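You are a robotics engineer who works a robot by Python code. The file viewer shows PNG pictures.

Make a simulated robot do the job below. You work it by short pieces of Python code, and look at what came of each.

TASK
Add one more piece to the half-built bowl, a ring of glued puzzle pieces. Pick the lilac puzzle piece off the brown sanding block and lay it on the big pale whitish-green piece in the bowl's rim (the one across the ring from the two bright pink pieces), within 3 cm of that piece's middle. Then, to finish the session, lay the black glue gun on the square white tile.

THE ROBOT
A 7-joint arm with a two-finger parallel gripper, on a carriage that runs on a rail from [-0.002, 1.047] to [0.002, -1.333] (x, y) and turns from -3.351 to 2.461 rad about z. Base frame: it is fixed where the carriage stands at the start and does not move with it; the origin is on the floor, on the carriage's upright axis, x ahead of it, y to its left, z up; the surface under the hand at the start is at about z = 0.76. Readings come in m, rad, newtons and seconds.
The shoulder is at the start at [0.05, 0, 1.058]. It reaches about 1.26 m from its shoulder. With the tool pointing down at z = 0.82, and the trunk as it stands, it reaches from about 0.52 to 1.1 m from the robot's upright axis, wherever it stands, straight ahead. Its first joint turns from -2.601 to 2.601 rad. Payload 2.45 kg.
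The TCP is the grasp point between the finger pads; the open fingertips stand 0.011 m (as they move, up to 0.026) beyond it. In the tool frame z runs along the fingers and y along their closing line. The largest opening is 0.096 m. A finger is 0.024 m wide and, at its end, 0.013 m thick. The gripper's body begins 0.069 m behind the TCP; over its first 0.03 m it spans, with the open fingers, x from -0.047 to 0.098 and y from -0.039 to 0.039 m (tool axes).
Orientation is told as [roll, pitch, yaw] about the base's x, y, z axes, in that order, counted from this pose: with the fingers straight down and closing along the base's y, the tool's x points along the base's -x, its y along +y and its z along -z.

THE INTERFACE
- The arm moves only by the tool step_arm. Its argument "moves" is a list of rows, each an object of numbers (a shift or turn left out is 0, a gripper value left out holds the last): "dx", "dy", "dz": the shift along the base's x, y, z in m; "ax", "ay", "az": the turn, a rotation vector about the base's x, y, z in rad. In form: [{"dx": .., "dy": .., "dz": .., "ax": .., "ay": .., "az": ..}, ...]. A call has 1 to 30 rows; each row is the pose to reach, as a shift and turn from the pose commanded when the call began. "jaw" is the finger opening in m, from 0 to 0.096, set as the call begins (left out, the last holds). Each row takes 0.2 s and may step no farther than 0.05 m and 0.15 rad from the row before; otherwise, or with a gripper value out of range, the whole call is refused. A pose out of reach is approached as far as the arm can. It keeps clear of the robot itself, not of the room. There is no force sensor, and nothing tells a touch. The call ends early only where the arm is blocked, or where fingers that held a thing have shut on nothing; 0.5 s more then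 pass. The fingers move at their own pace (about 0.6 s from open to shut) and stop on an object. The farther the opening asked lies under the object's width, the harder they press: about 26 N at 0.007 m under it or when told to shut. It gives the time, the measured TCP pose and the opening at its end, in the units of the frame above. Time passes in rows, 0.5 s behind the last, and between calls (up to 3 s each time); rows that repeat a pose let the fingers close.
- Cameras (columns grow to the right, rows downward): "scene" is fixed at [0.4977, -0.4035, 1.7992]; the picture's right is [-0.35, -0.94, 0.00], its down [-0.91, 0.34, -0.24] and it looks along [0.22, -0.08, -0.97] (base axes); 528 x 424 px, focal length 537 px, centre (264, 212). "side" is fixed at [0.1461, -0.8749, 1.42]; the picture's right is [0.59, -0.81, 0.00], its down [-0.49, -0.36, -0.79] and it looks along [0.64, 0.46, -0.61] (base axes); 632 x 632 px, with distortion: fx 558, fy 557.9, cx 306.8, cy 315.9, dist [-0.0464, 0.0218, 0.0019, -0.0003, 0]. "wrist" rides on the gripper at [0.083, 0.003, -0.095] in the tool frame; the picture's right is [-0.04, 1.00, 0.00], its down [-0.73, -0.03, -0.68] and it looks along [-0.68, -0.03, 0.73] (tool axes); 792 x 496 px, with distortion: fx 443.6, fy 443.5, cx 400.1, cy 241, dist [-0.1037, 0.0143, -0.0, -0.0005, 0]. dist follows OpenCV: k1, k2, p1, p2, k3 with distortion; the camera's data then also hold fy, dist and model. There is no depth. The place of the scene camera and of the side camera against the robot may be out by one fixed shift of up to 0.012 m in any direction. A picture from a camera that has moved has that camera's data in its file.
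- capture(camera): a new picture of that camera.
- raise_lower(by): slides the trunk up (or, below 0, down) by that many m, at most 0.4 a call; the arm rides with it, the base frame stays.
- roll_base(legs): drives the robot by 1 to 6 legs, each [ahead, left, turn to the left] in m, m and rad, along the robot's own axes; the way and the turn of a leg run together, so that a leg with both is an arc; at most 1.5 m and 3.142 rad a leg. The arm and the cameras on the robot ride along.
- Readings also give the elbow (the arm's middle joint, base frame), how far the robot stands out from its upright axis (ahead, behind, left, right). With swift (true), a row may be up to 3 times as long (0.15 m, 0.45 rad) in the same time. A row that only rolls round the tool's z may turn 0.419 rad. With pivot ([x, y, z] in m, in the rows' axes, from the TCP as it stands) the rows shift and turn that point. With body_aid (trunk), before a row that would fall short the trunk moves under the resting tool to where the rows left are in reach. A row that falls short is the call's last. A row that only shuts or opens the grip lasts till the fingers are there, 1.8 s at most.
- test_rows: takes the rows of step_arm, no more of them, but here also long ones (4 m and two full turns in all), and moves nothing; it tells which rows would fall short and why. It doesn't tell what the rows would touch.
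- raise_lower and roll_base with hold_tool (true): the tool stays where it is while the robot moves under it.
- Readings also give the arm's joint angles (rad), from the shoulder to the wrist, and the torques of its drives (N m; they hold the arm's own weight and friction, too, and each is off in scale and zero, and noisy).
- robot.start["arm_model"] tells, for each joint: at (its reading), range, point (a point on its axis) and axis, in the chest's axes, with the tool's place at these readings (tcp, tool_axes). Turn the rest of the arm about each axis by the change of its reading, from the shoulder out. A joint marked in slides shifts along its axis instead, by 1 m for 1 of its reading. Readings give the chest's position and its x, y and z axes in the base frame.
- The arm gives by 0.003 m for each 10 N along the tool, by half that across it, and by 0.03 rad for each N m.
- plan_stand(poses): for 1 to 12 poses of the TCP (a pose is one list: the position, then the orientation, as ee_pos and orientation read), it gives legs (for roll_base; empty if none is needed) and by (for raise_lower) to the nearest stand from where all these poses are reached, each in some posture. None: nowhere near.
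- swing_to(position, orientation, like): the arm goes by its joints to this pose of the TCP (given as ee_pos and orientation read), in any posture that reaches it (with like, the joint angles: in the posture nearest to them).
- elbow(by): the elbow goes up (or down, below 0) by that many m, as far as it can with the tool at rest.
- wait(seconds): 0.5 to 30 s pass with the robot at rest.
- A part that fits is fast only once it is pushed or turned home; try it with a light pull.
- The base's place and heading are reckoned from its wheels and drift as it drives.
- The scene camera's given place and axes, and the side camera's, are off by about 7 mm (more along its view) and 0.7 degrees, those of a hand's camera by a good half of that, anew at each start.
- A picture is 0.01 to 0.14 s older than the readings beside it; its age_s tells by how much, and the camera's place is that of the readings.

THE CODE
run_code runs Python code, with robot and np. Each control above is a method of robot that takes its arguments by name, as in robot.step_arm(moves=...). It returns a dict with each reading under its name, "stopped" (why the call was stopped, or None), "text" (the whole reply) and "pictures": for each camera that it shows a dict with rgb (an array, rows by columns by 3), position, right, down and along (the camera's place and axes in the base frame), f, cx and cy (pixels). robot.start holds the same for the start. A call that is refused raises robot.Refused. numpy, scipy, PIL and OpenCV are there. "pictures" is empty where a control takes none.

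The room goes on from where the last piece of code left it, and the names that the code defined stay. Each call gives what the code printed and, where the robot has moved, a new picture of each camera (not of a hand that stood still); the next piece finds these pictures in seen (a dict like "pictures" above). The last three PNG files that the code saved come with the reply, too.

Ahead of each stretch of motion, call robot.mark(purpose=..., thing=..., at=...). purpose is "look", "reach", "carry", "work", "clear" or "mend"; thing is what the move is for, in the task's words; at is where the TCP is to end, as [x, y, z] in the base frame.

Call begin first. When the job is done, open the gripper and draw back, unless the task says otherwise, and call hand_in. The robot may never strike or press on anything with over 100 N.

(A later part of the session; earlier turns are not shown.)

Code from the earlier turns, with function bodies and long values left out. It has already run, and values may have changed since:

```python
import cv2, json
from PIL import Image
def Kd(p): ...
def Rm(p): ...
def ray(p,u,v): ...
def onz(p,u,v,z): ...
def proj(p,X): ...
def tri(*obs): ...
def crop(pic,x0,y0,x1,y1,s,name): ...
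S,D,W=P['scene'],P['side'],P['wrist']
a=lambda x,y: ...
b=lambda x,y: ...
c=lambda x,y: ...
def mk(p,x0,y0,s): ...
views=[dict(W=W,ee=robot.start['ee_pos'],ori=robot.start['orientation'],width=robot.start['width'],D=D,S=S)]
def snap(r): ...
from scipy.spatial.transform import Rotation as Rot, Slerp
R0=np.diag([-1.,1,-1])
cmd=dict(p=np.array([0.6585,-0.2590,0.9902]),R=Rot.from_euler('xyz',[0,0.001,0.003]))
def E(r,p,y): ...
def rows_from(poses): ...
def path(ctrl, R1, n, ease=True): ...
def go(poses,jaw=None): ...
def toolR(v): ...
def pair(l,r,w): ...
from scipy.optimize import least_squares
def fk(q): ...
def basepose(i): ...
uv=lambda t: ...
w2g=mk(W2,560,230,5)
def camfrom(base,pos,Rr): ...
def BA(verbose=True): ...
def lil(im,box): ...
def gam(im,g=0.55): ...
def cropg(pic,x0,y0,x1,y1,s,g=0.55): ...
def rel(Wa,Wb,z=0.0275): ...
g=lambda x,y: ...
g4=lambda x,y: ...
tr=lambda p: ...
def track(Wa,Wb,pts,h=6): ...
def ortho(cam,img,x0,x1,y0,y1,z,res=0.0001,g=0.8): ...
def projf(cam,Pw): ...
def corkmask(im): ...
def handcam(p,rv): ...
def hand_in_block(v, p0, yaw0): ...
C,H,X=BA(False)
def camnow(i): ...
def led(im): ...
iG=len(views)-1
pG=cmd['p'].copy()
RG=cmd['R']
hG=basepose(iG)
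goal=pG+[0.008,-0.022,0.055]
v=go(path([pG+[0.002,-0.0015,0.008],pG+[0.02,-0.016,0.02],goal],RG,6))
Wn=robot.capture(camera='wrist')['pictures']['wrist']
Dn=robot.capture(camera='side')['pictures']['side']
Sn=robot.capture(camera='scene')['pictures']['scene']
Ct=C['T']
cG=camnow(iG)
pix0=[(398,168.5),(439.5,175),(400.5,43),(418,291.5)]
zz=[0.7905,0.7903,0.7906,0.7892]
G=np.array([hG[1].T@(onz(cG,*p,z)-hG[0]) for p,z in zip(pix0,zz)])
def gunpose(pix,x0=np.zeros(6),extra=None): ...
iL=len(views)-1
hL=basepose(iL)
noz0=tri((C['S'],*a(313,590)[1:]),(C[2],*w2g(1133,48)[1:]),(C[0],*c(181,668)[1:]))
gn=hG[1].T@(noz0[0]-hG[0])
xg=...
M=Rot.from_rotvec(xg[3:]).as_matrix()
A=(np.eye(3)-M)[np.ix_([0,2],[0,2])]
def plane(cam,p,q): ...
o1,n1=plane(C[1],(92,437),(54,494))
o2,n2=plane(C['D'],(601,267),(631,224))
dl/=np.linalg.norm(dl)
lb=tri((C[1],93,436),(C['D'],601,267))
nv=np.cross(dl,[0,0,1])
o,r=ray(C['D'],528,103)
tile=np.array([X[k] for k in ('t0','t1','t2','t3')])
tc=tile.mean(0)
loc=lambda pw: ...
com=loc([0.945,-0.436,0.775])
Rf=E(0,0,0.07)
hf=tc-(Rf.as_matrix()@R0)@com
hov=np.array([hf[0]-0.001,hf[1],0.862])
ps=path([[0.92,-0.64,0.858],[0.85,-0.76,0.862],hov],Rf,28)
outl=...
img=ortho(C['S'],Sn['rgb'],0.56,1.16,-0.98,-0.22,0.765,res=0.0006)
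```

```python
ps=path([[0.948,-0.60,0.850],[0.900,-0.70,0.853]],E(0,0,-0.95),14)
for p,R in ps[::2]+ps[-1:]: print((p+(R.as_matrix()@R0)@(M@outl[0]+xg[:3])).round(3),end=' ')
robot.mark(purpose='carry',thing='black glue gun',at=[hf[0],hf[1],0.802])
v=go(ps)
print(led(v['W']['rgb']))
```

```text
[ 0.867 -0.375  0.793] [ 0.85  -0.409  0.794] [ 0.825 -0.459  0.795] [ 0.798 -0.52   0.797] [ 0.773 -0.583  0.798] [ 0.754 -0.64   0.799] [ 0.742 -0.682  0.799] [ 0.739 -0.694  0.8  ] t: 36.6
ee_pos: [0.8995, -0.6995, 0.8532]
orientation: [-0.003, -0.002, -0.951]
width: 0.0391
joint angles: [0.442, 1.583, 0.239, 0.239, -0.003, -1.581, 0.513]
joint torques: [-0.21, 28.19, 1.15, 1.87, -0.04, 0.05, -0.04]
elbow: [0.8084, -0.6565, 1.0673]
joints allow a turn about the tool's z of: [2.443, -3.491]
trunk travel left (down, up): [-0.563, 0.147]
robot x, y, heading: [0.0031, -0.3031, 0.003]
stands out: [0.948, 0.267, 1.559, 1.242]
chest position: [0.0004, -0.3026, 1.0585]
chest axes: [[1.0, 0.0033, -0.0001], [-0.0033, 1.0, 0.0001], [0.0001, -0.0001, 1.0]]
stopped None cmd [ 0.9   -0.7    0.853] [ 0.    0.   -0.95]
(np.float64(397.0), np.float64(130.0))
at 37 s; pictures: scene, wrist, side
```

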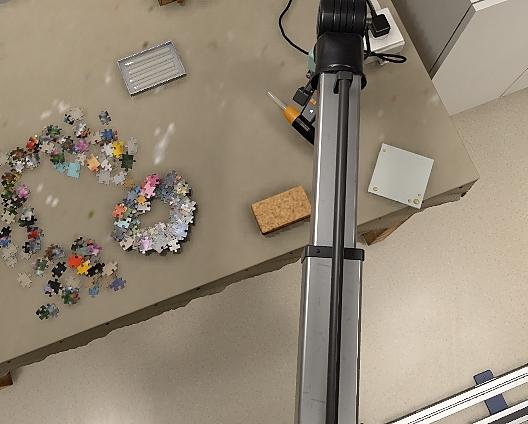

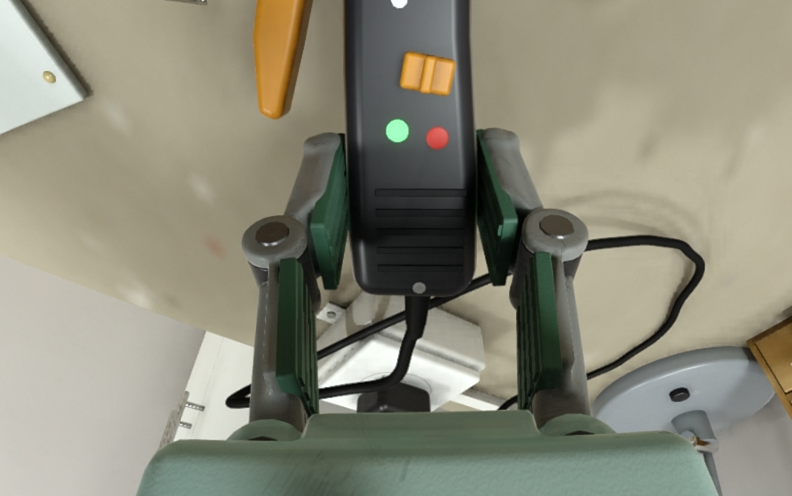

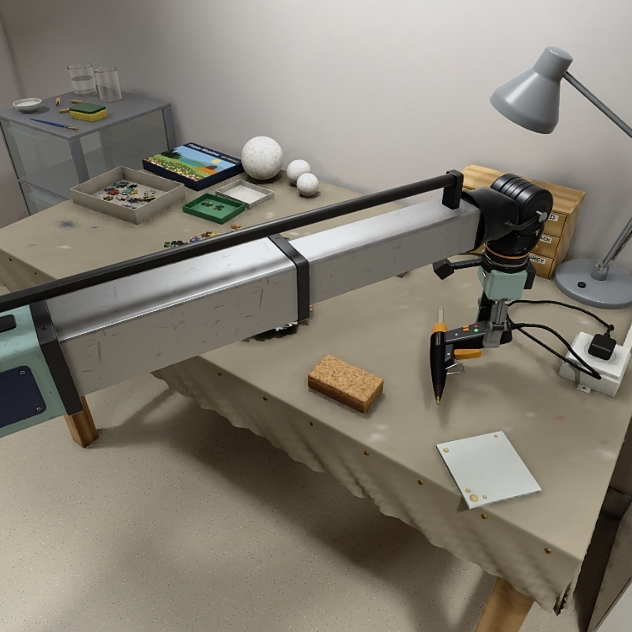

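```python
hov=np.array([hf[0],hf[1],0.846])
ps=path([[0.855,-0.77,0.855],hov],Rf,14)
robot.mark(purpose='carry',thing='black glue gun',at=[hf[0],hf[1],0.802])
v=go(ps)
print(led(v['W']['rgb']))
Image.fromarray(cropg(v['D'],400,290,632,550,4,0.8)).save('a.png')
```

```text
t: 40.5
ee_pos: [0.7519, -0.774, 0.8447]
orientation: [0.003, 0.004, 0.07]
width: 0.0391
joint angles: [0.597, 1.576, 0.194, 0.194, -0.002, -1.581, -0.661]
joint torques: [-1.34, 25.18, 0.29, 1.24, -0.06, 0.03, 0.1]
elbow: [0.6705, -0.7202, 1.06]
joints allow a turn about the tool's z of: [3.665, -2.269]
trunk travel left (down, up): [-0.563, 0.147]
robot x, y, heading: [0.0031, -0.3031, 0.003]
stands out: [0.802, 0.267, 1.559, 1.242]
chest position: [0.0004, -0.3026, 1.0585]
chest axes: [[1.0, 0.0033, -0.0001], [-0.0033, 1.0, 0.0001], [0.0001, -0.0001, 1.0]]
stopped None cmd [ 0.7521 -0.7751  0.846 ] [0.   0.   0.07]
(np.float64(397.0), np.float64(129.0))
at 40 s; pictures: scene, wrist, side, a.png
```

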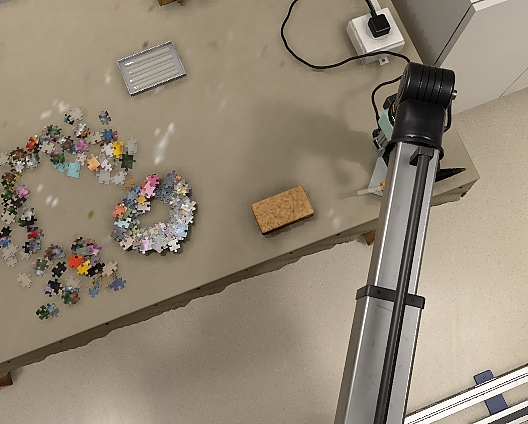

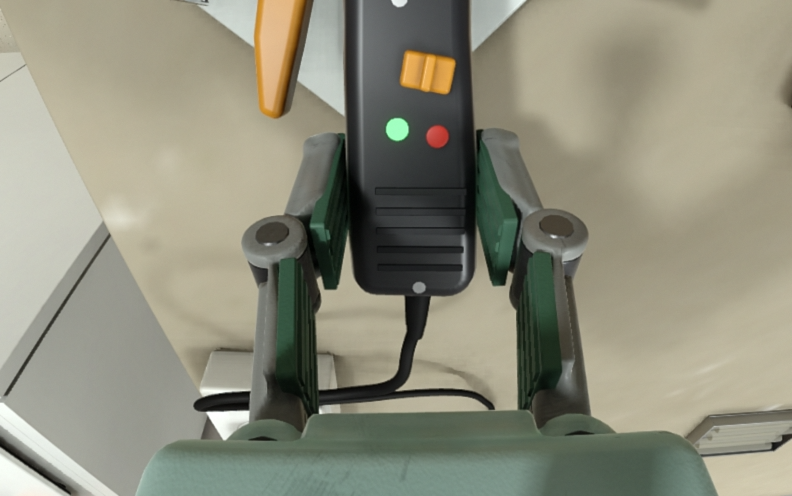

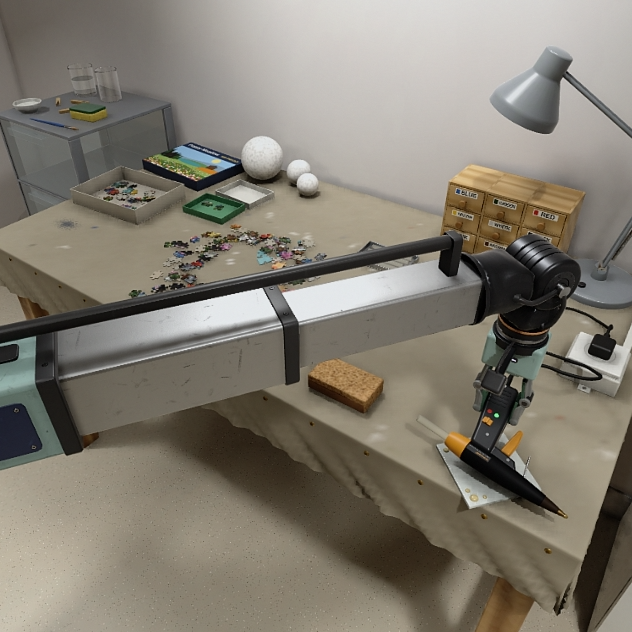

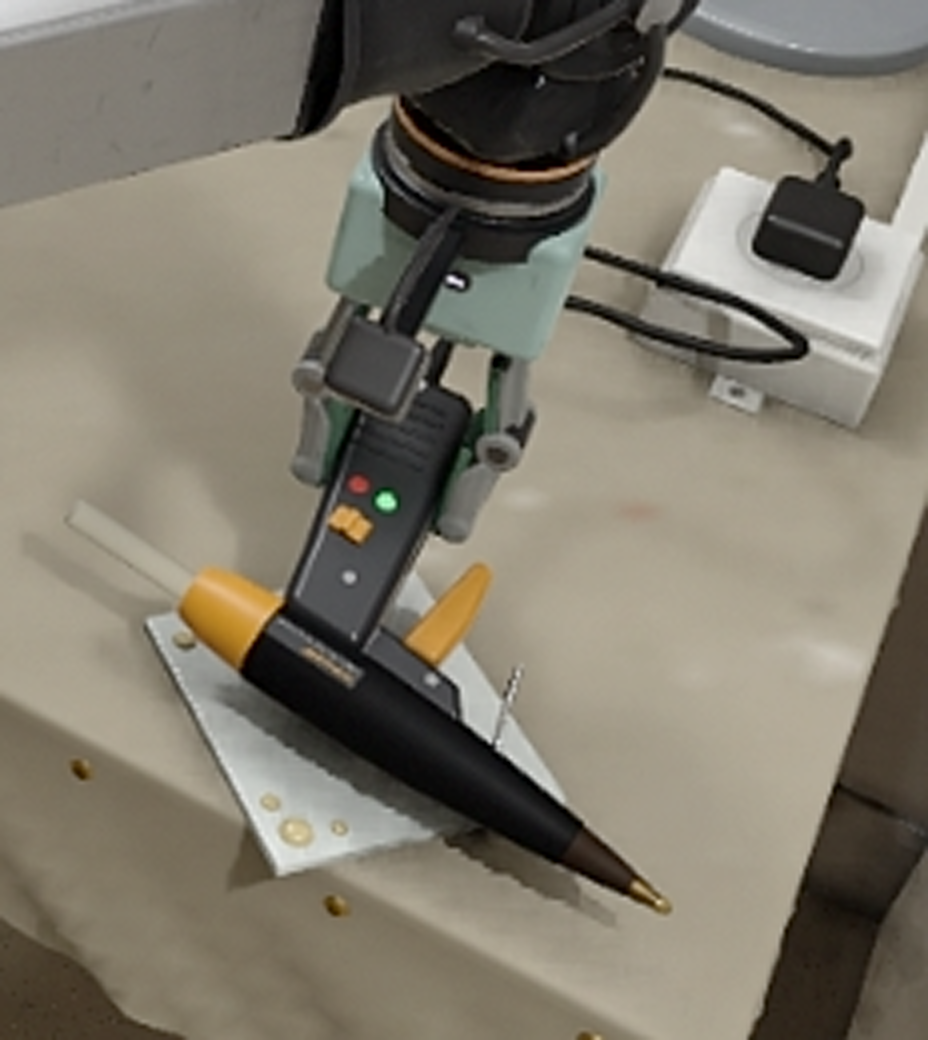

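```python
iT=len(views)-1;hT=basepose(iT)
xg=gunpose([(397,129.3),(437.3,136.7),None,(419,287.5)],x0=xg,extra=[(C['D'],hT,gn,(400+670/4-.4,290+910/4-.4))])
M=Rot.from_rotvec(xg[3:]).as_matrix();th=-xg[4]
gb=loc([0.935,-0.392,0.775]);gbh=M@gb+xg[:3]
now=cmd['p']+(Rf.as_matrix()@R0)@gbh
end=np.array([hf[0],hf[1],pG[2]+0.0045])+(Rf.as_matrix()@R0)@gb
print(now,end,th)
ps=[]
for s,t in [(0.25,0),(0.6,0.0),(0.88,0.06),(1,0.22),(1,0.45),(1,0.68),(1,0.87),(1,0.97),(1,1)]:
    R=Rf*E(0,th*t,0);ps.append((now+(end-now)*s-(R.as_matrix()@R0)@gbh,R))
Rl=ps[-1][1].as_matrix()@R0
print(ps[-1][0],'gun up',(Rl@M@[0,0,-1]).round(3),'tip corners',[(ps[-1][0]+Rl@[x,0,0.0275])[2].round(4) for x in(-0.012,0.012)])
print(robot.test_rows(moves=rows_from(ps))['text'])
robot.mark(purpose='carry',thing='black glue gun',at=ps[-1][0].tolist())
v=go(ps)
print(led(v['W']['rgb']))
Image.fromarray(cropg(v['D'],400,290,632,550,4,0.8)).save('a.png')
```

```text
gun in hand [ 0.0067 -0.      0.0069  0.0016 -0.3146 -0.0082] [-0.1 -0.3 -0.4  0.   0.1  0.   0.1 -0.4 -1.2 -1.5]
[ 0.67149225 -0.82421924  0.79566197] [ 0.6681503  -0.82369096  0.77837988] 0.3146164974937484
[ 0.76016712 -0.77373942  0.80030807] gun up [-0.  0.  1.] tip corners [np.float64(0.7704), np.float64(0.7779)]
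every row is in reach
t: 42.5
ee_pos: [0.7599, -0.7732, 0.8036]
orientation: [-0.002, 0.315, 0.071]
width: 0.0391
joint angles: [0.545, 1.515, 0.223, 0.223, -0.185, -1.773, -0.627]
joint torques: [-0.76, 24.23, -1.74, -0.07, -0.35, -0.13, -0.03]
elbow: [0.7401, -0.7164, 1.0179]
joints allow a turn about the tool's z of: [3.491, -2.269]
trunk travel left (down, up): [-0.563, 0.147]
robot x, y, heading: [0.0031, -0.3031, 0.003]
stands out: [0.885, 0.267, 1.559, 1.242]
chest position: [0.0003, -0.3025, 1.0585]
chest axes: [[1.0, 0.0034, 0.0], [-0.0034, 1.0, 0.0], [0.0, 0.0, 1.0]]
stopped None cmd [ 0.7602 -0.7737  0.8003] [-0.     0.315  0.07 ]
(np.float64(397.0), np.float64(129.0))
at 42 s; pictures: scene, wrist, side, a.png
```

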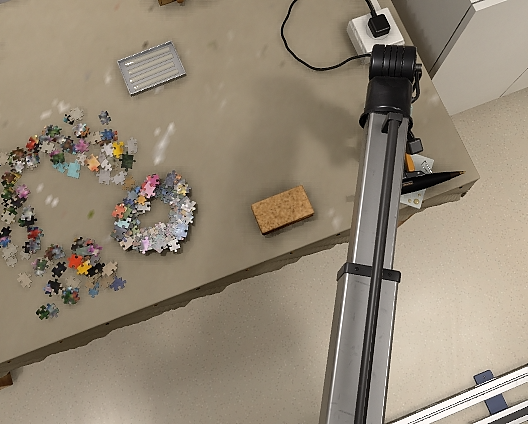

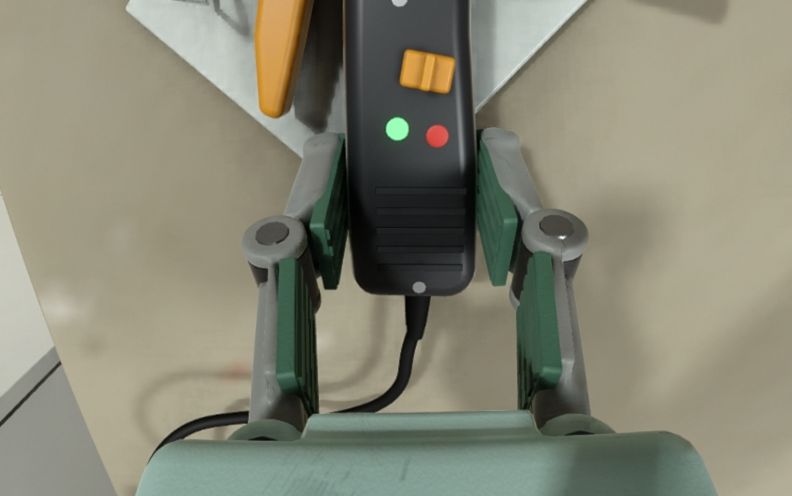

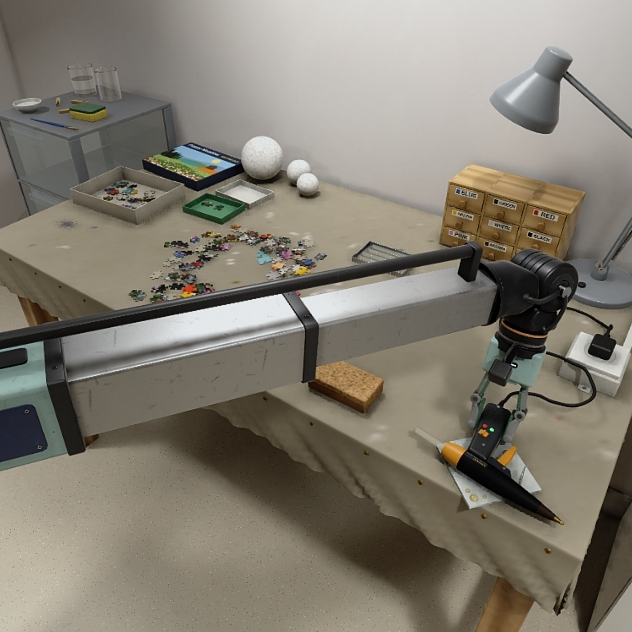

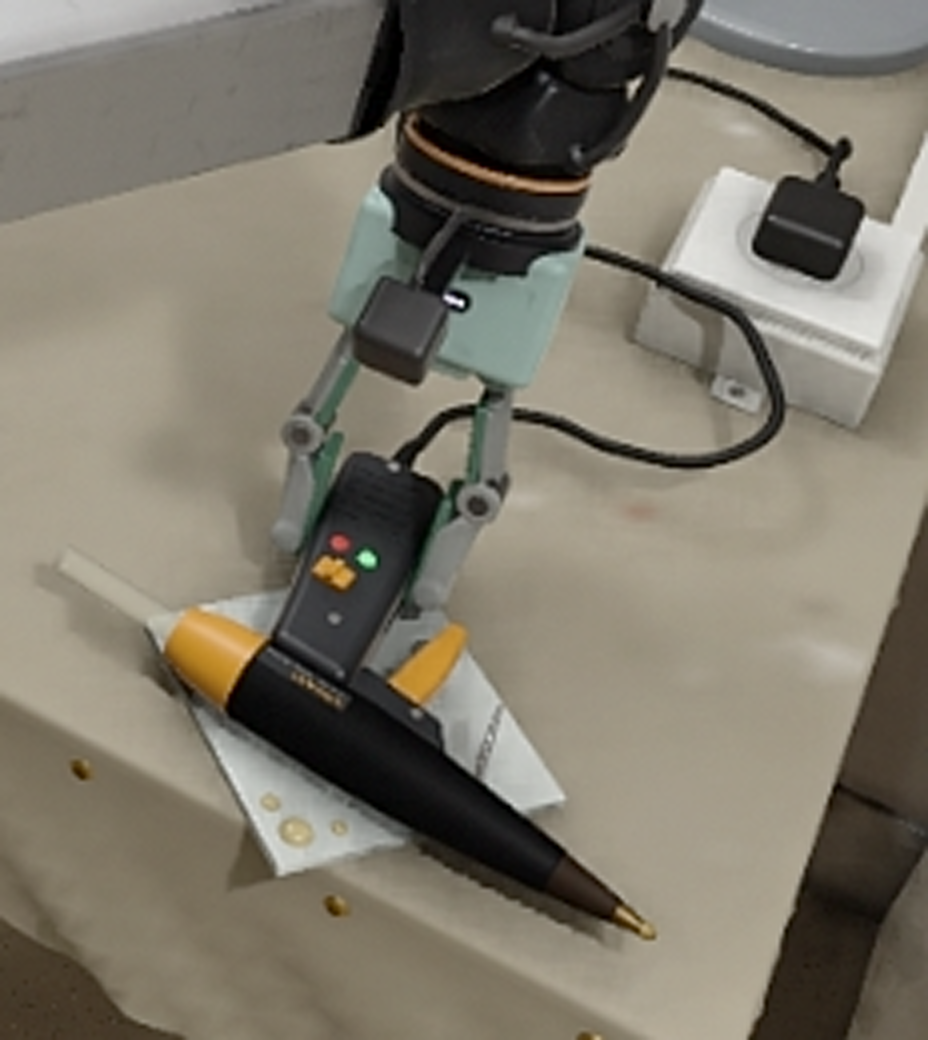

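```python
p0=cmd['p'].copy();R1=cmd['R'];goal=p0+[-0.02,0.09,0.16]
robot.mark(purpose='clear',thing='black glue gun',at=goal.tolist())
v=go([(p0,R1)],jaw=0.055)
l=led(v['W']['rgb']);print(l)
Image.fromarray(v['W']['rgb']).save('c.png')
if abs(l[0]-397)<18 and abs(l[1]-129)<15:
    v=go(path([p0+[0.018,0,0.07],p0+[0.02,0.0,0.14],goal],E(0,0.1,0.07),8))
Image.fromarray(cropg(v['D'],400,290,632,550,4,0.8)).save('a.png')
Image.fromarray(cropg(v['S'],90,150,220,270,8,1)).save('b.png')
```

```text
t: 43.0
ee_pos: [0.7604, -0.7737, 0.8016]
orientation: [-0.004, 0.315, 0.071]
width: 0.0546
joint angles: [0.545, 1.515, 0.223, 0.223, -0.185, -1.77, -0.627]
joint torques: [-0.85, 24.67, -1.7, -0.17, -0.18, -0.4, 0.02]
elbow: [0.7379, -0.7176, 1.0132]
joints allow a turn about the tool's z of: [3.491, -2.269]
trunk travel left (down, up): [-0.563, 0.147]
robot x, y, heading: [0.0031, -0.3031, 0.003]
stands out: [0.885, 0.267, 1.559, 1.242]
chest position: [0.0002, -0.3026, 1.0585]
chest axes: [[1.0, 0.0033, 0.0], [-0.0033, 1.0, 0.0], [0.0, 0.0, 1.0]]
stopped None cmd [ 0.7602 -0.7737  0.8003] [-0.     0.315  0.07 ]
(np.float64(397.0), np.float64(129.0))
t: 45.1
ee_pos: [0.7399, -0.6846, 0.9614]
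orientation: [-0.004, 0.102, 0.074]
width: 0.0546
joint angles: [0.494, 1.717, 0.178, 0.178, -0.058, -1.799, -0.574]
joint torques: [-1.14, 22.55, 5.17, 4.25, 0.05, -0.24, 0.14]
elbow: [0.6751, -0.635, 1.1599]
joints allow a turn about the tool's z of: [3.491, -2.443]
trunk travel left (down, up): [-0.563, 0.147]
robot x, y, heading: [0.0031, -0.3031, 0.003]
stands out: [0.813, 0.267, 1.559, 1.242]
chest position: [0.0002, -0.3026, 1.0585]
chest axes: [[1.0, 0.0033, 0.0], [-0.0033, 1.0, 0.0001], [0.0, -0.0001, 1.0]]
stopped None cmd [ 0.7402 -0.6837  0.9603] [-0.    0.1   0.07]
at 45 s; pictures: scene, wrist, side, c.png, a.png, b.png
```

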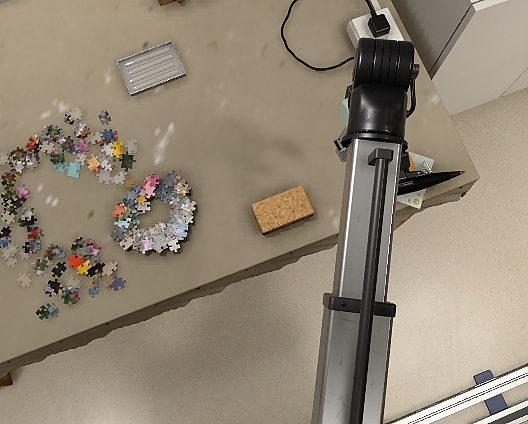

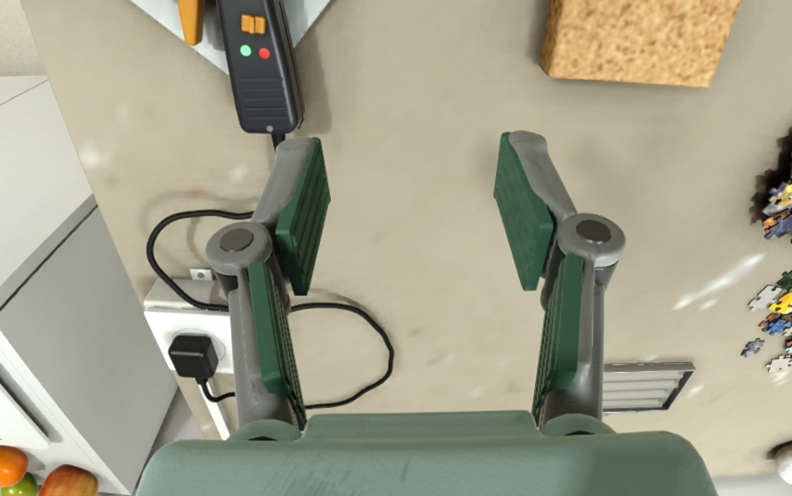

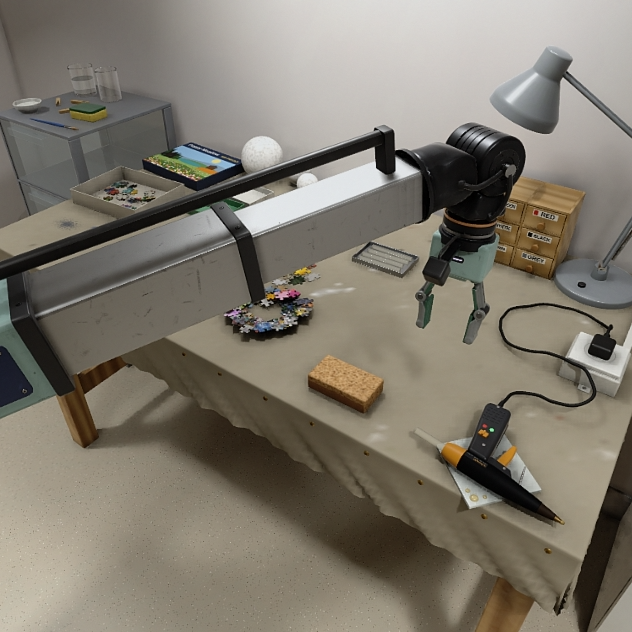

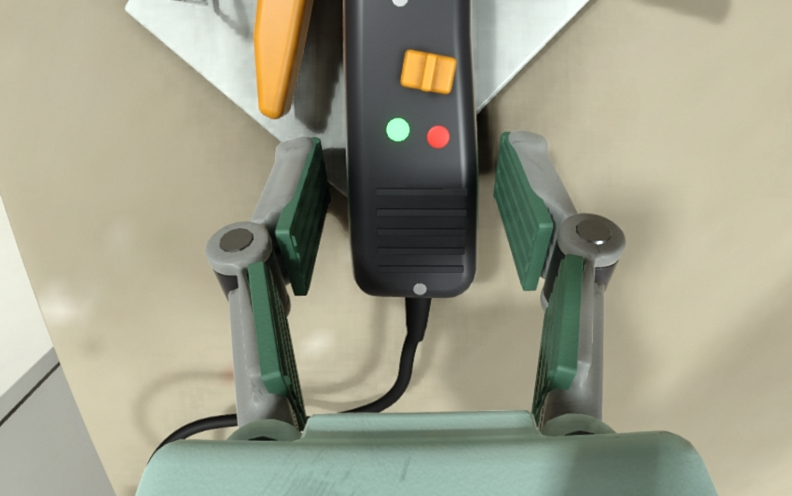

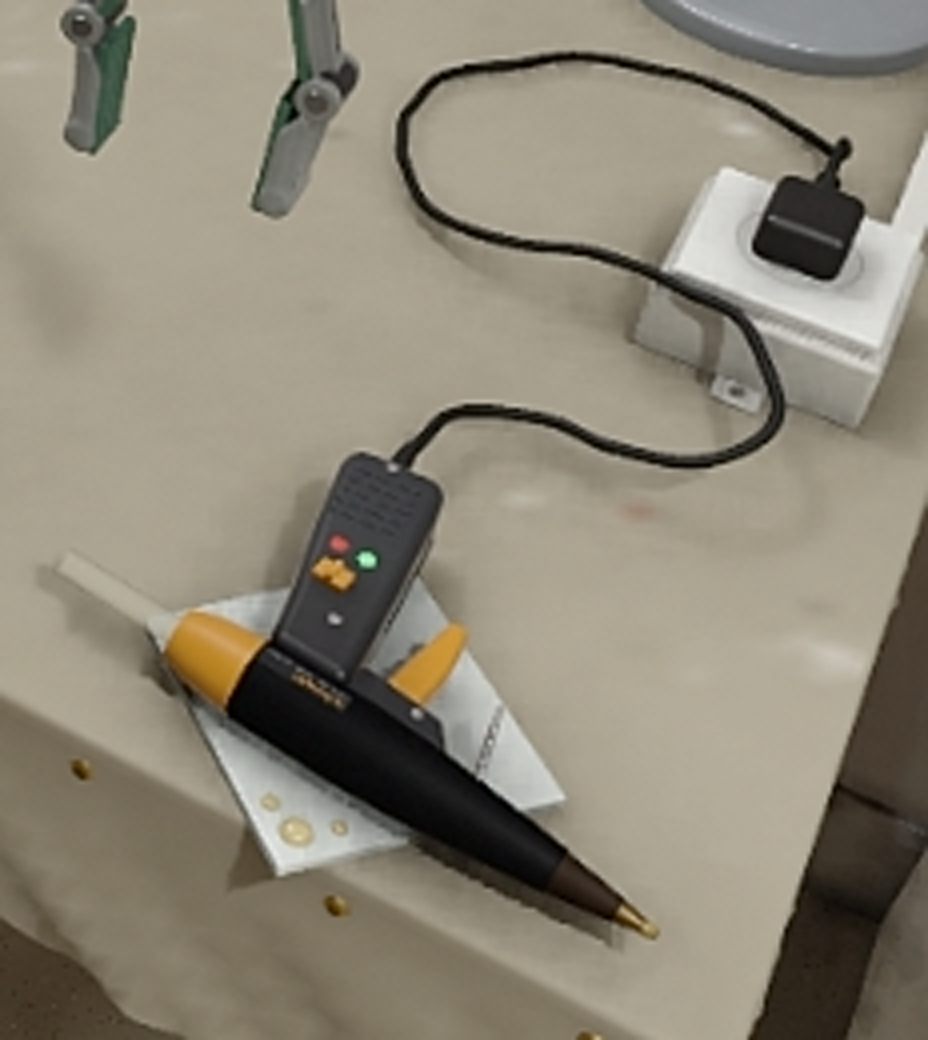

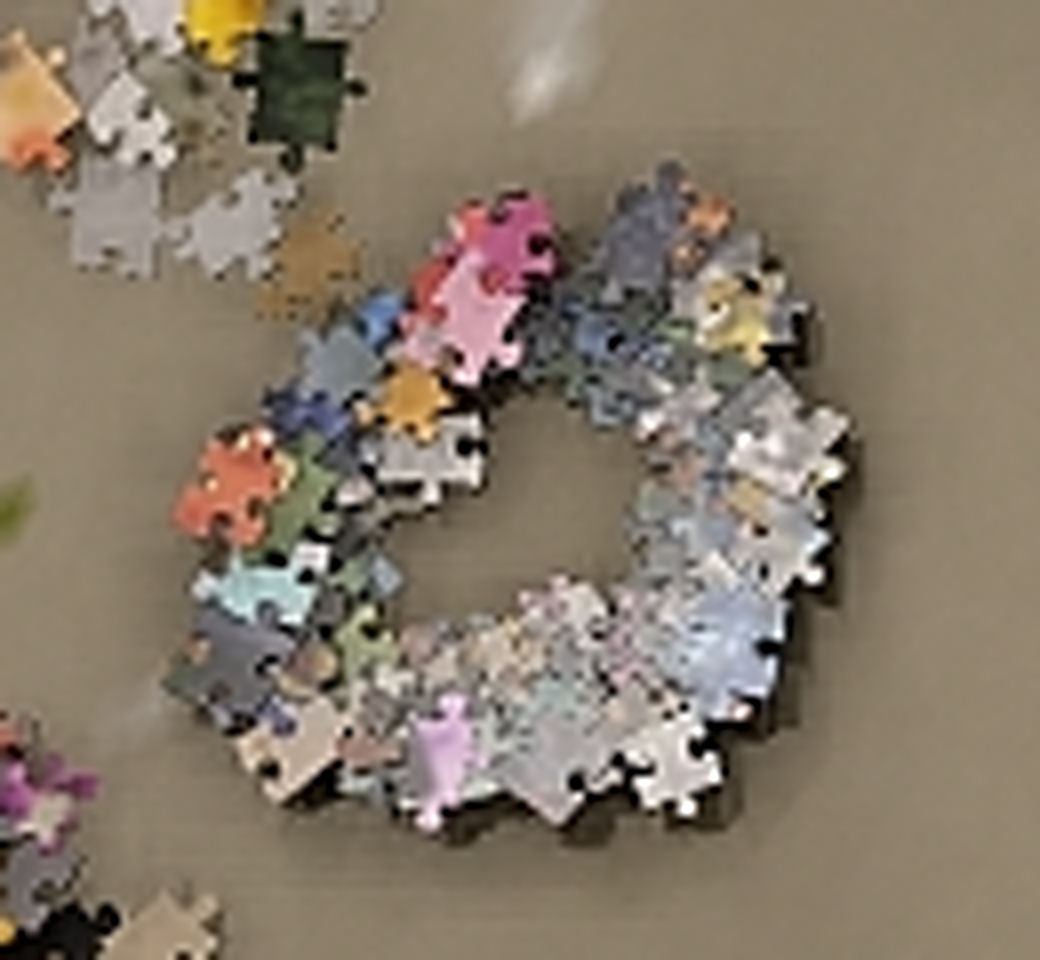

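```python
Sf=robot.capture(camera='scene')['pictures']['scene'];Df=robot.capture(camera='side')['pictures']['side'];Wf=robot.capture(camera='wrist')['pictures']['wrist']
pl=onz(C['S'],90+441/8-.44,150+760/8-.44,0.777);mid=np.array([0.7490,-0.2662])
print('lilac',pl.round(4),'from middle',np.linalg.norm(pl[:2]-mid).round(4))
print('gun lamp px',led(v['W']['rgb']),led(Wf['rgb']))
print('gun top',tri((camnow(len(views)-1),*led(Wf['rgb'])),(C['D'],400+367/4-.4,290+559/4-.4)))
Image.fromarray(np.hstack([cropg(S,0,0,330,330,2,1),cropg(Sf,0,0,330,330,2,1)])).save('a.png')
Image.fromarray(np.hstack([cropg(D,400,290,632,550,3,1),cropg(Df,400,290,632,550,3,1)])).save('b.png')
```

```text
lilac [ 0.7486 -0.2654  0.777 ] from middle 0.0009
gun lamp px (np.float64(245.0), np.float64(50.0)) (np.float64(245.0), np.float64(50.0))
gun top (array([ 0.7395, -0.7786,  0.7965]), [0.0002, 0.0002])
at 45 s; pictures: a.png, b.png
```

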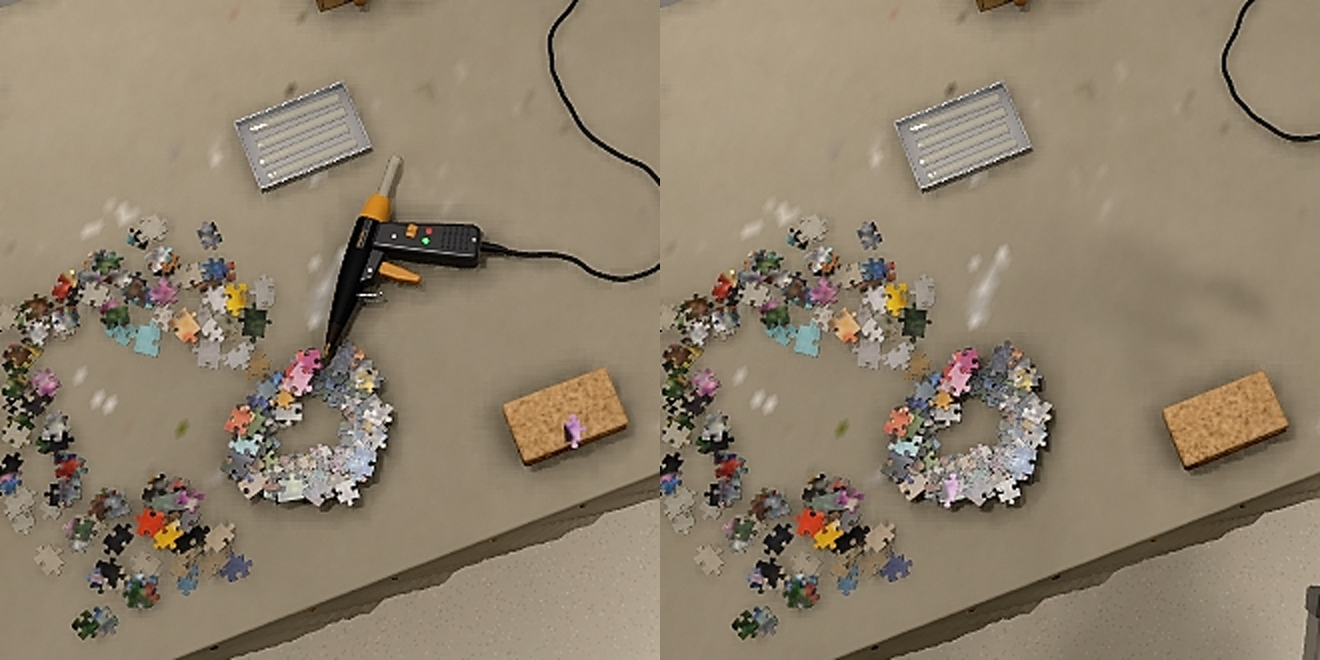

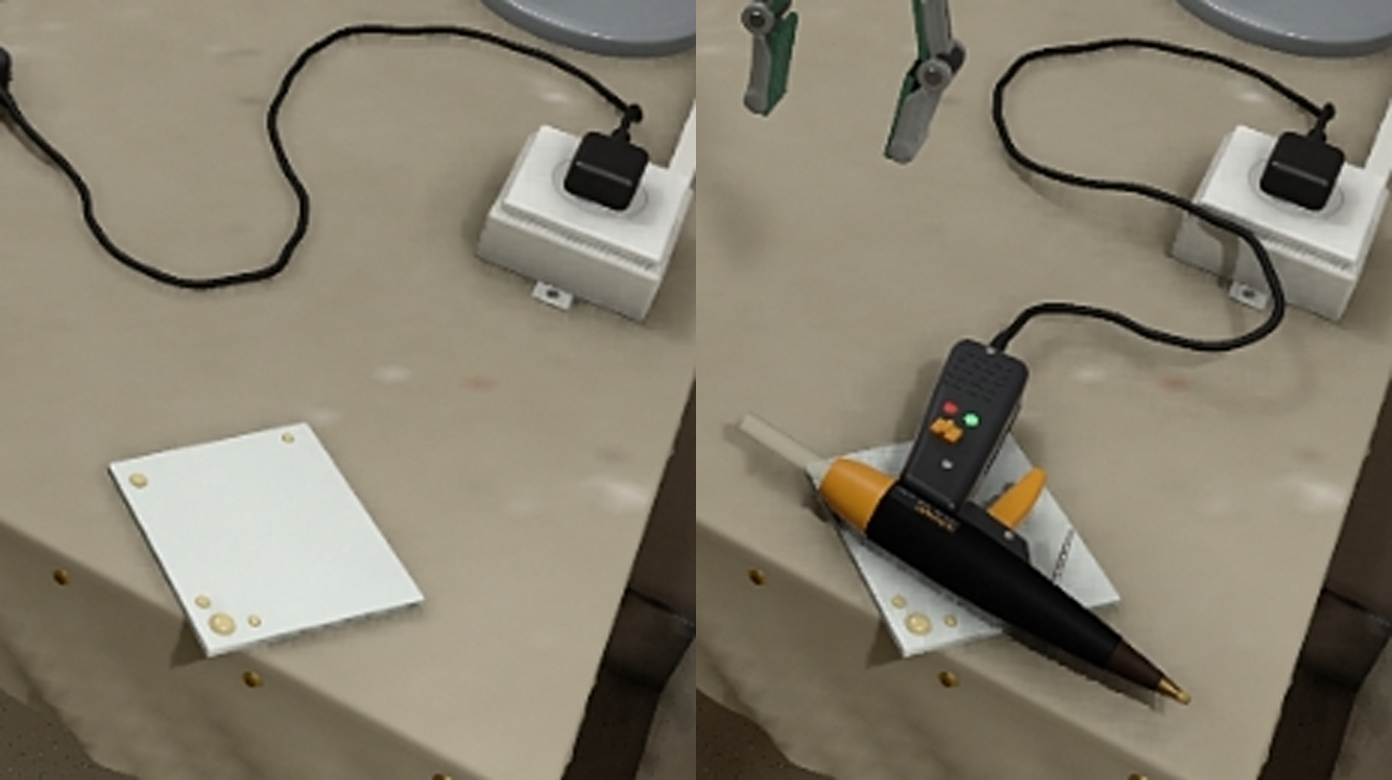

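Request:
hand_in()

```text
Handed in.
```

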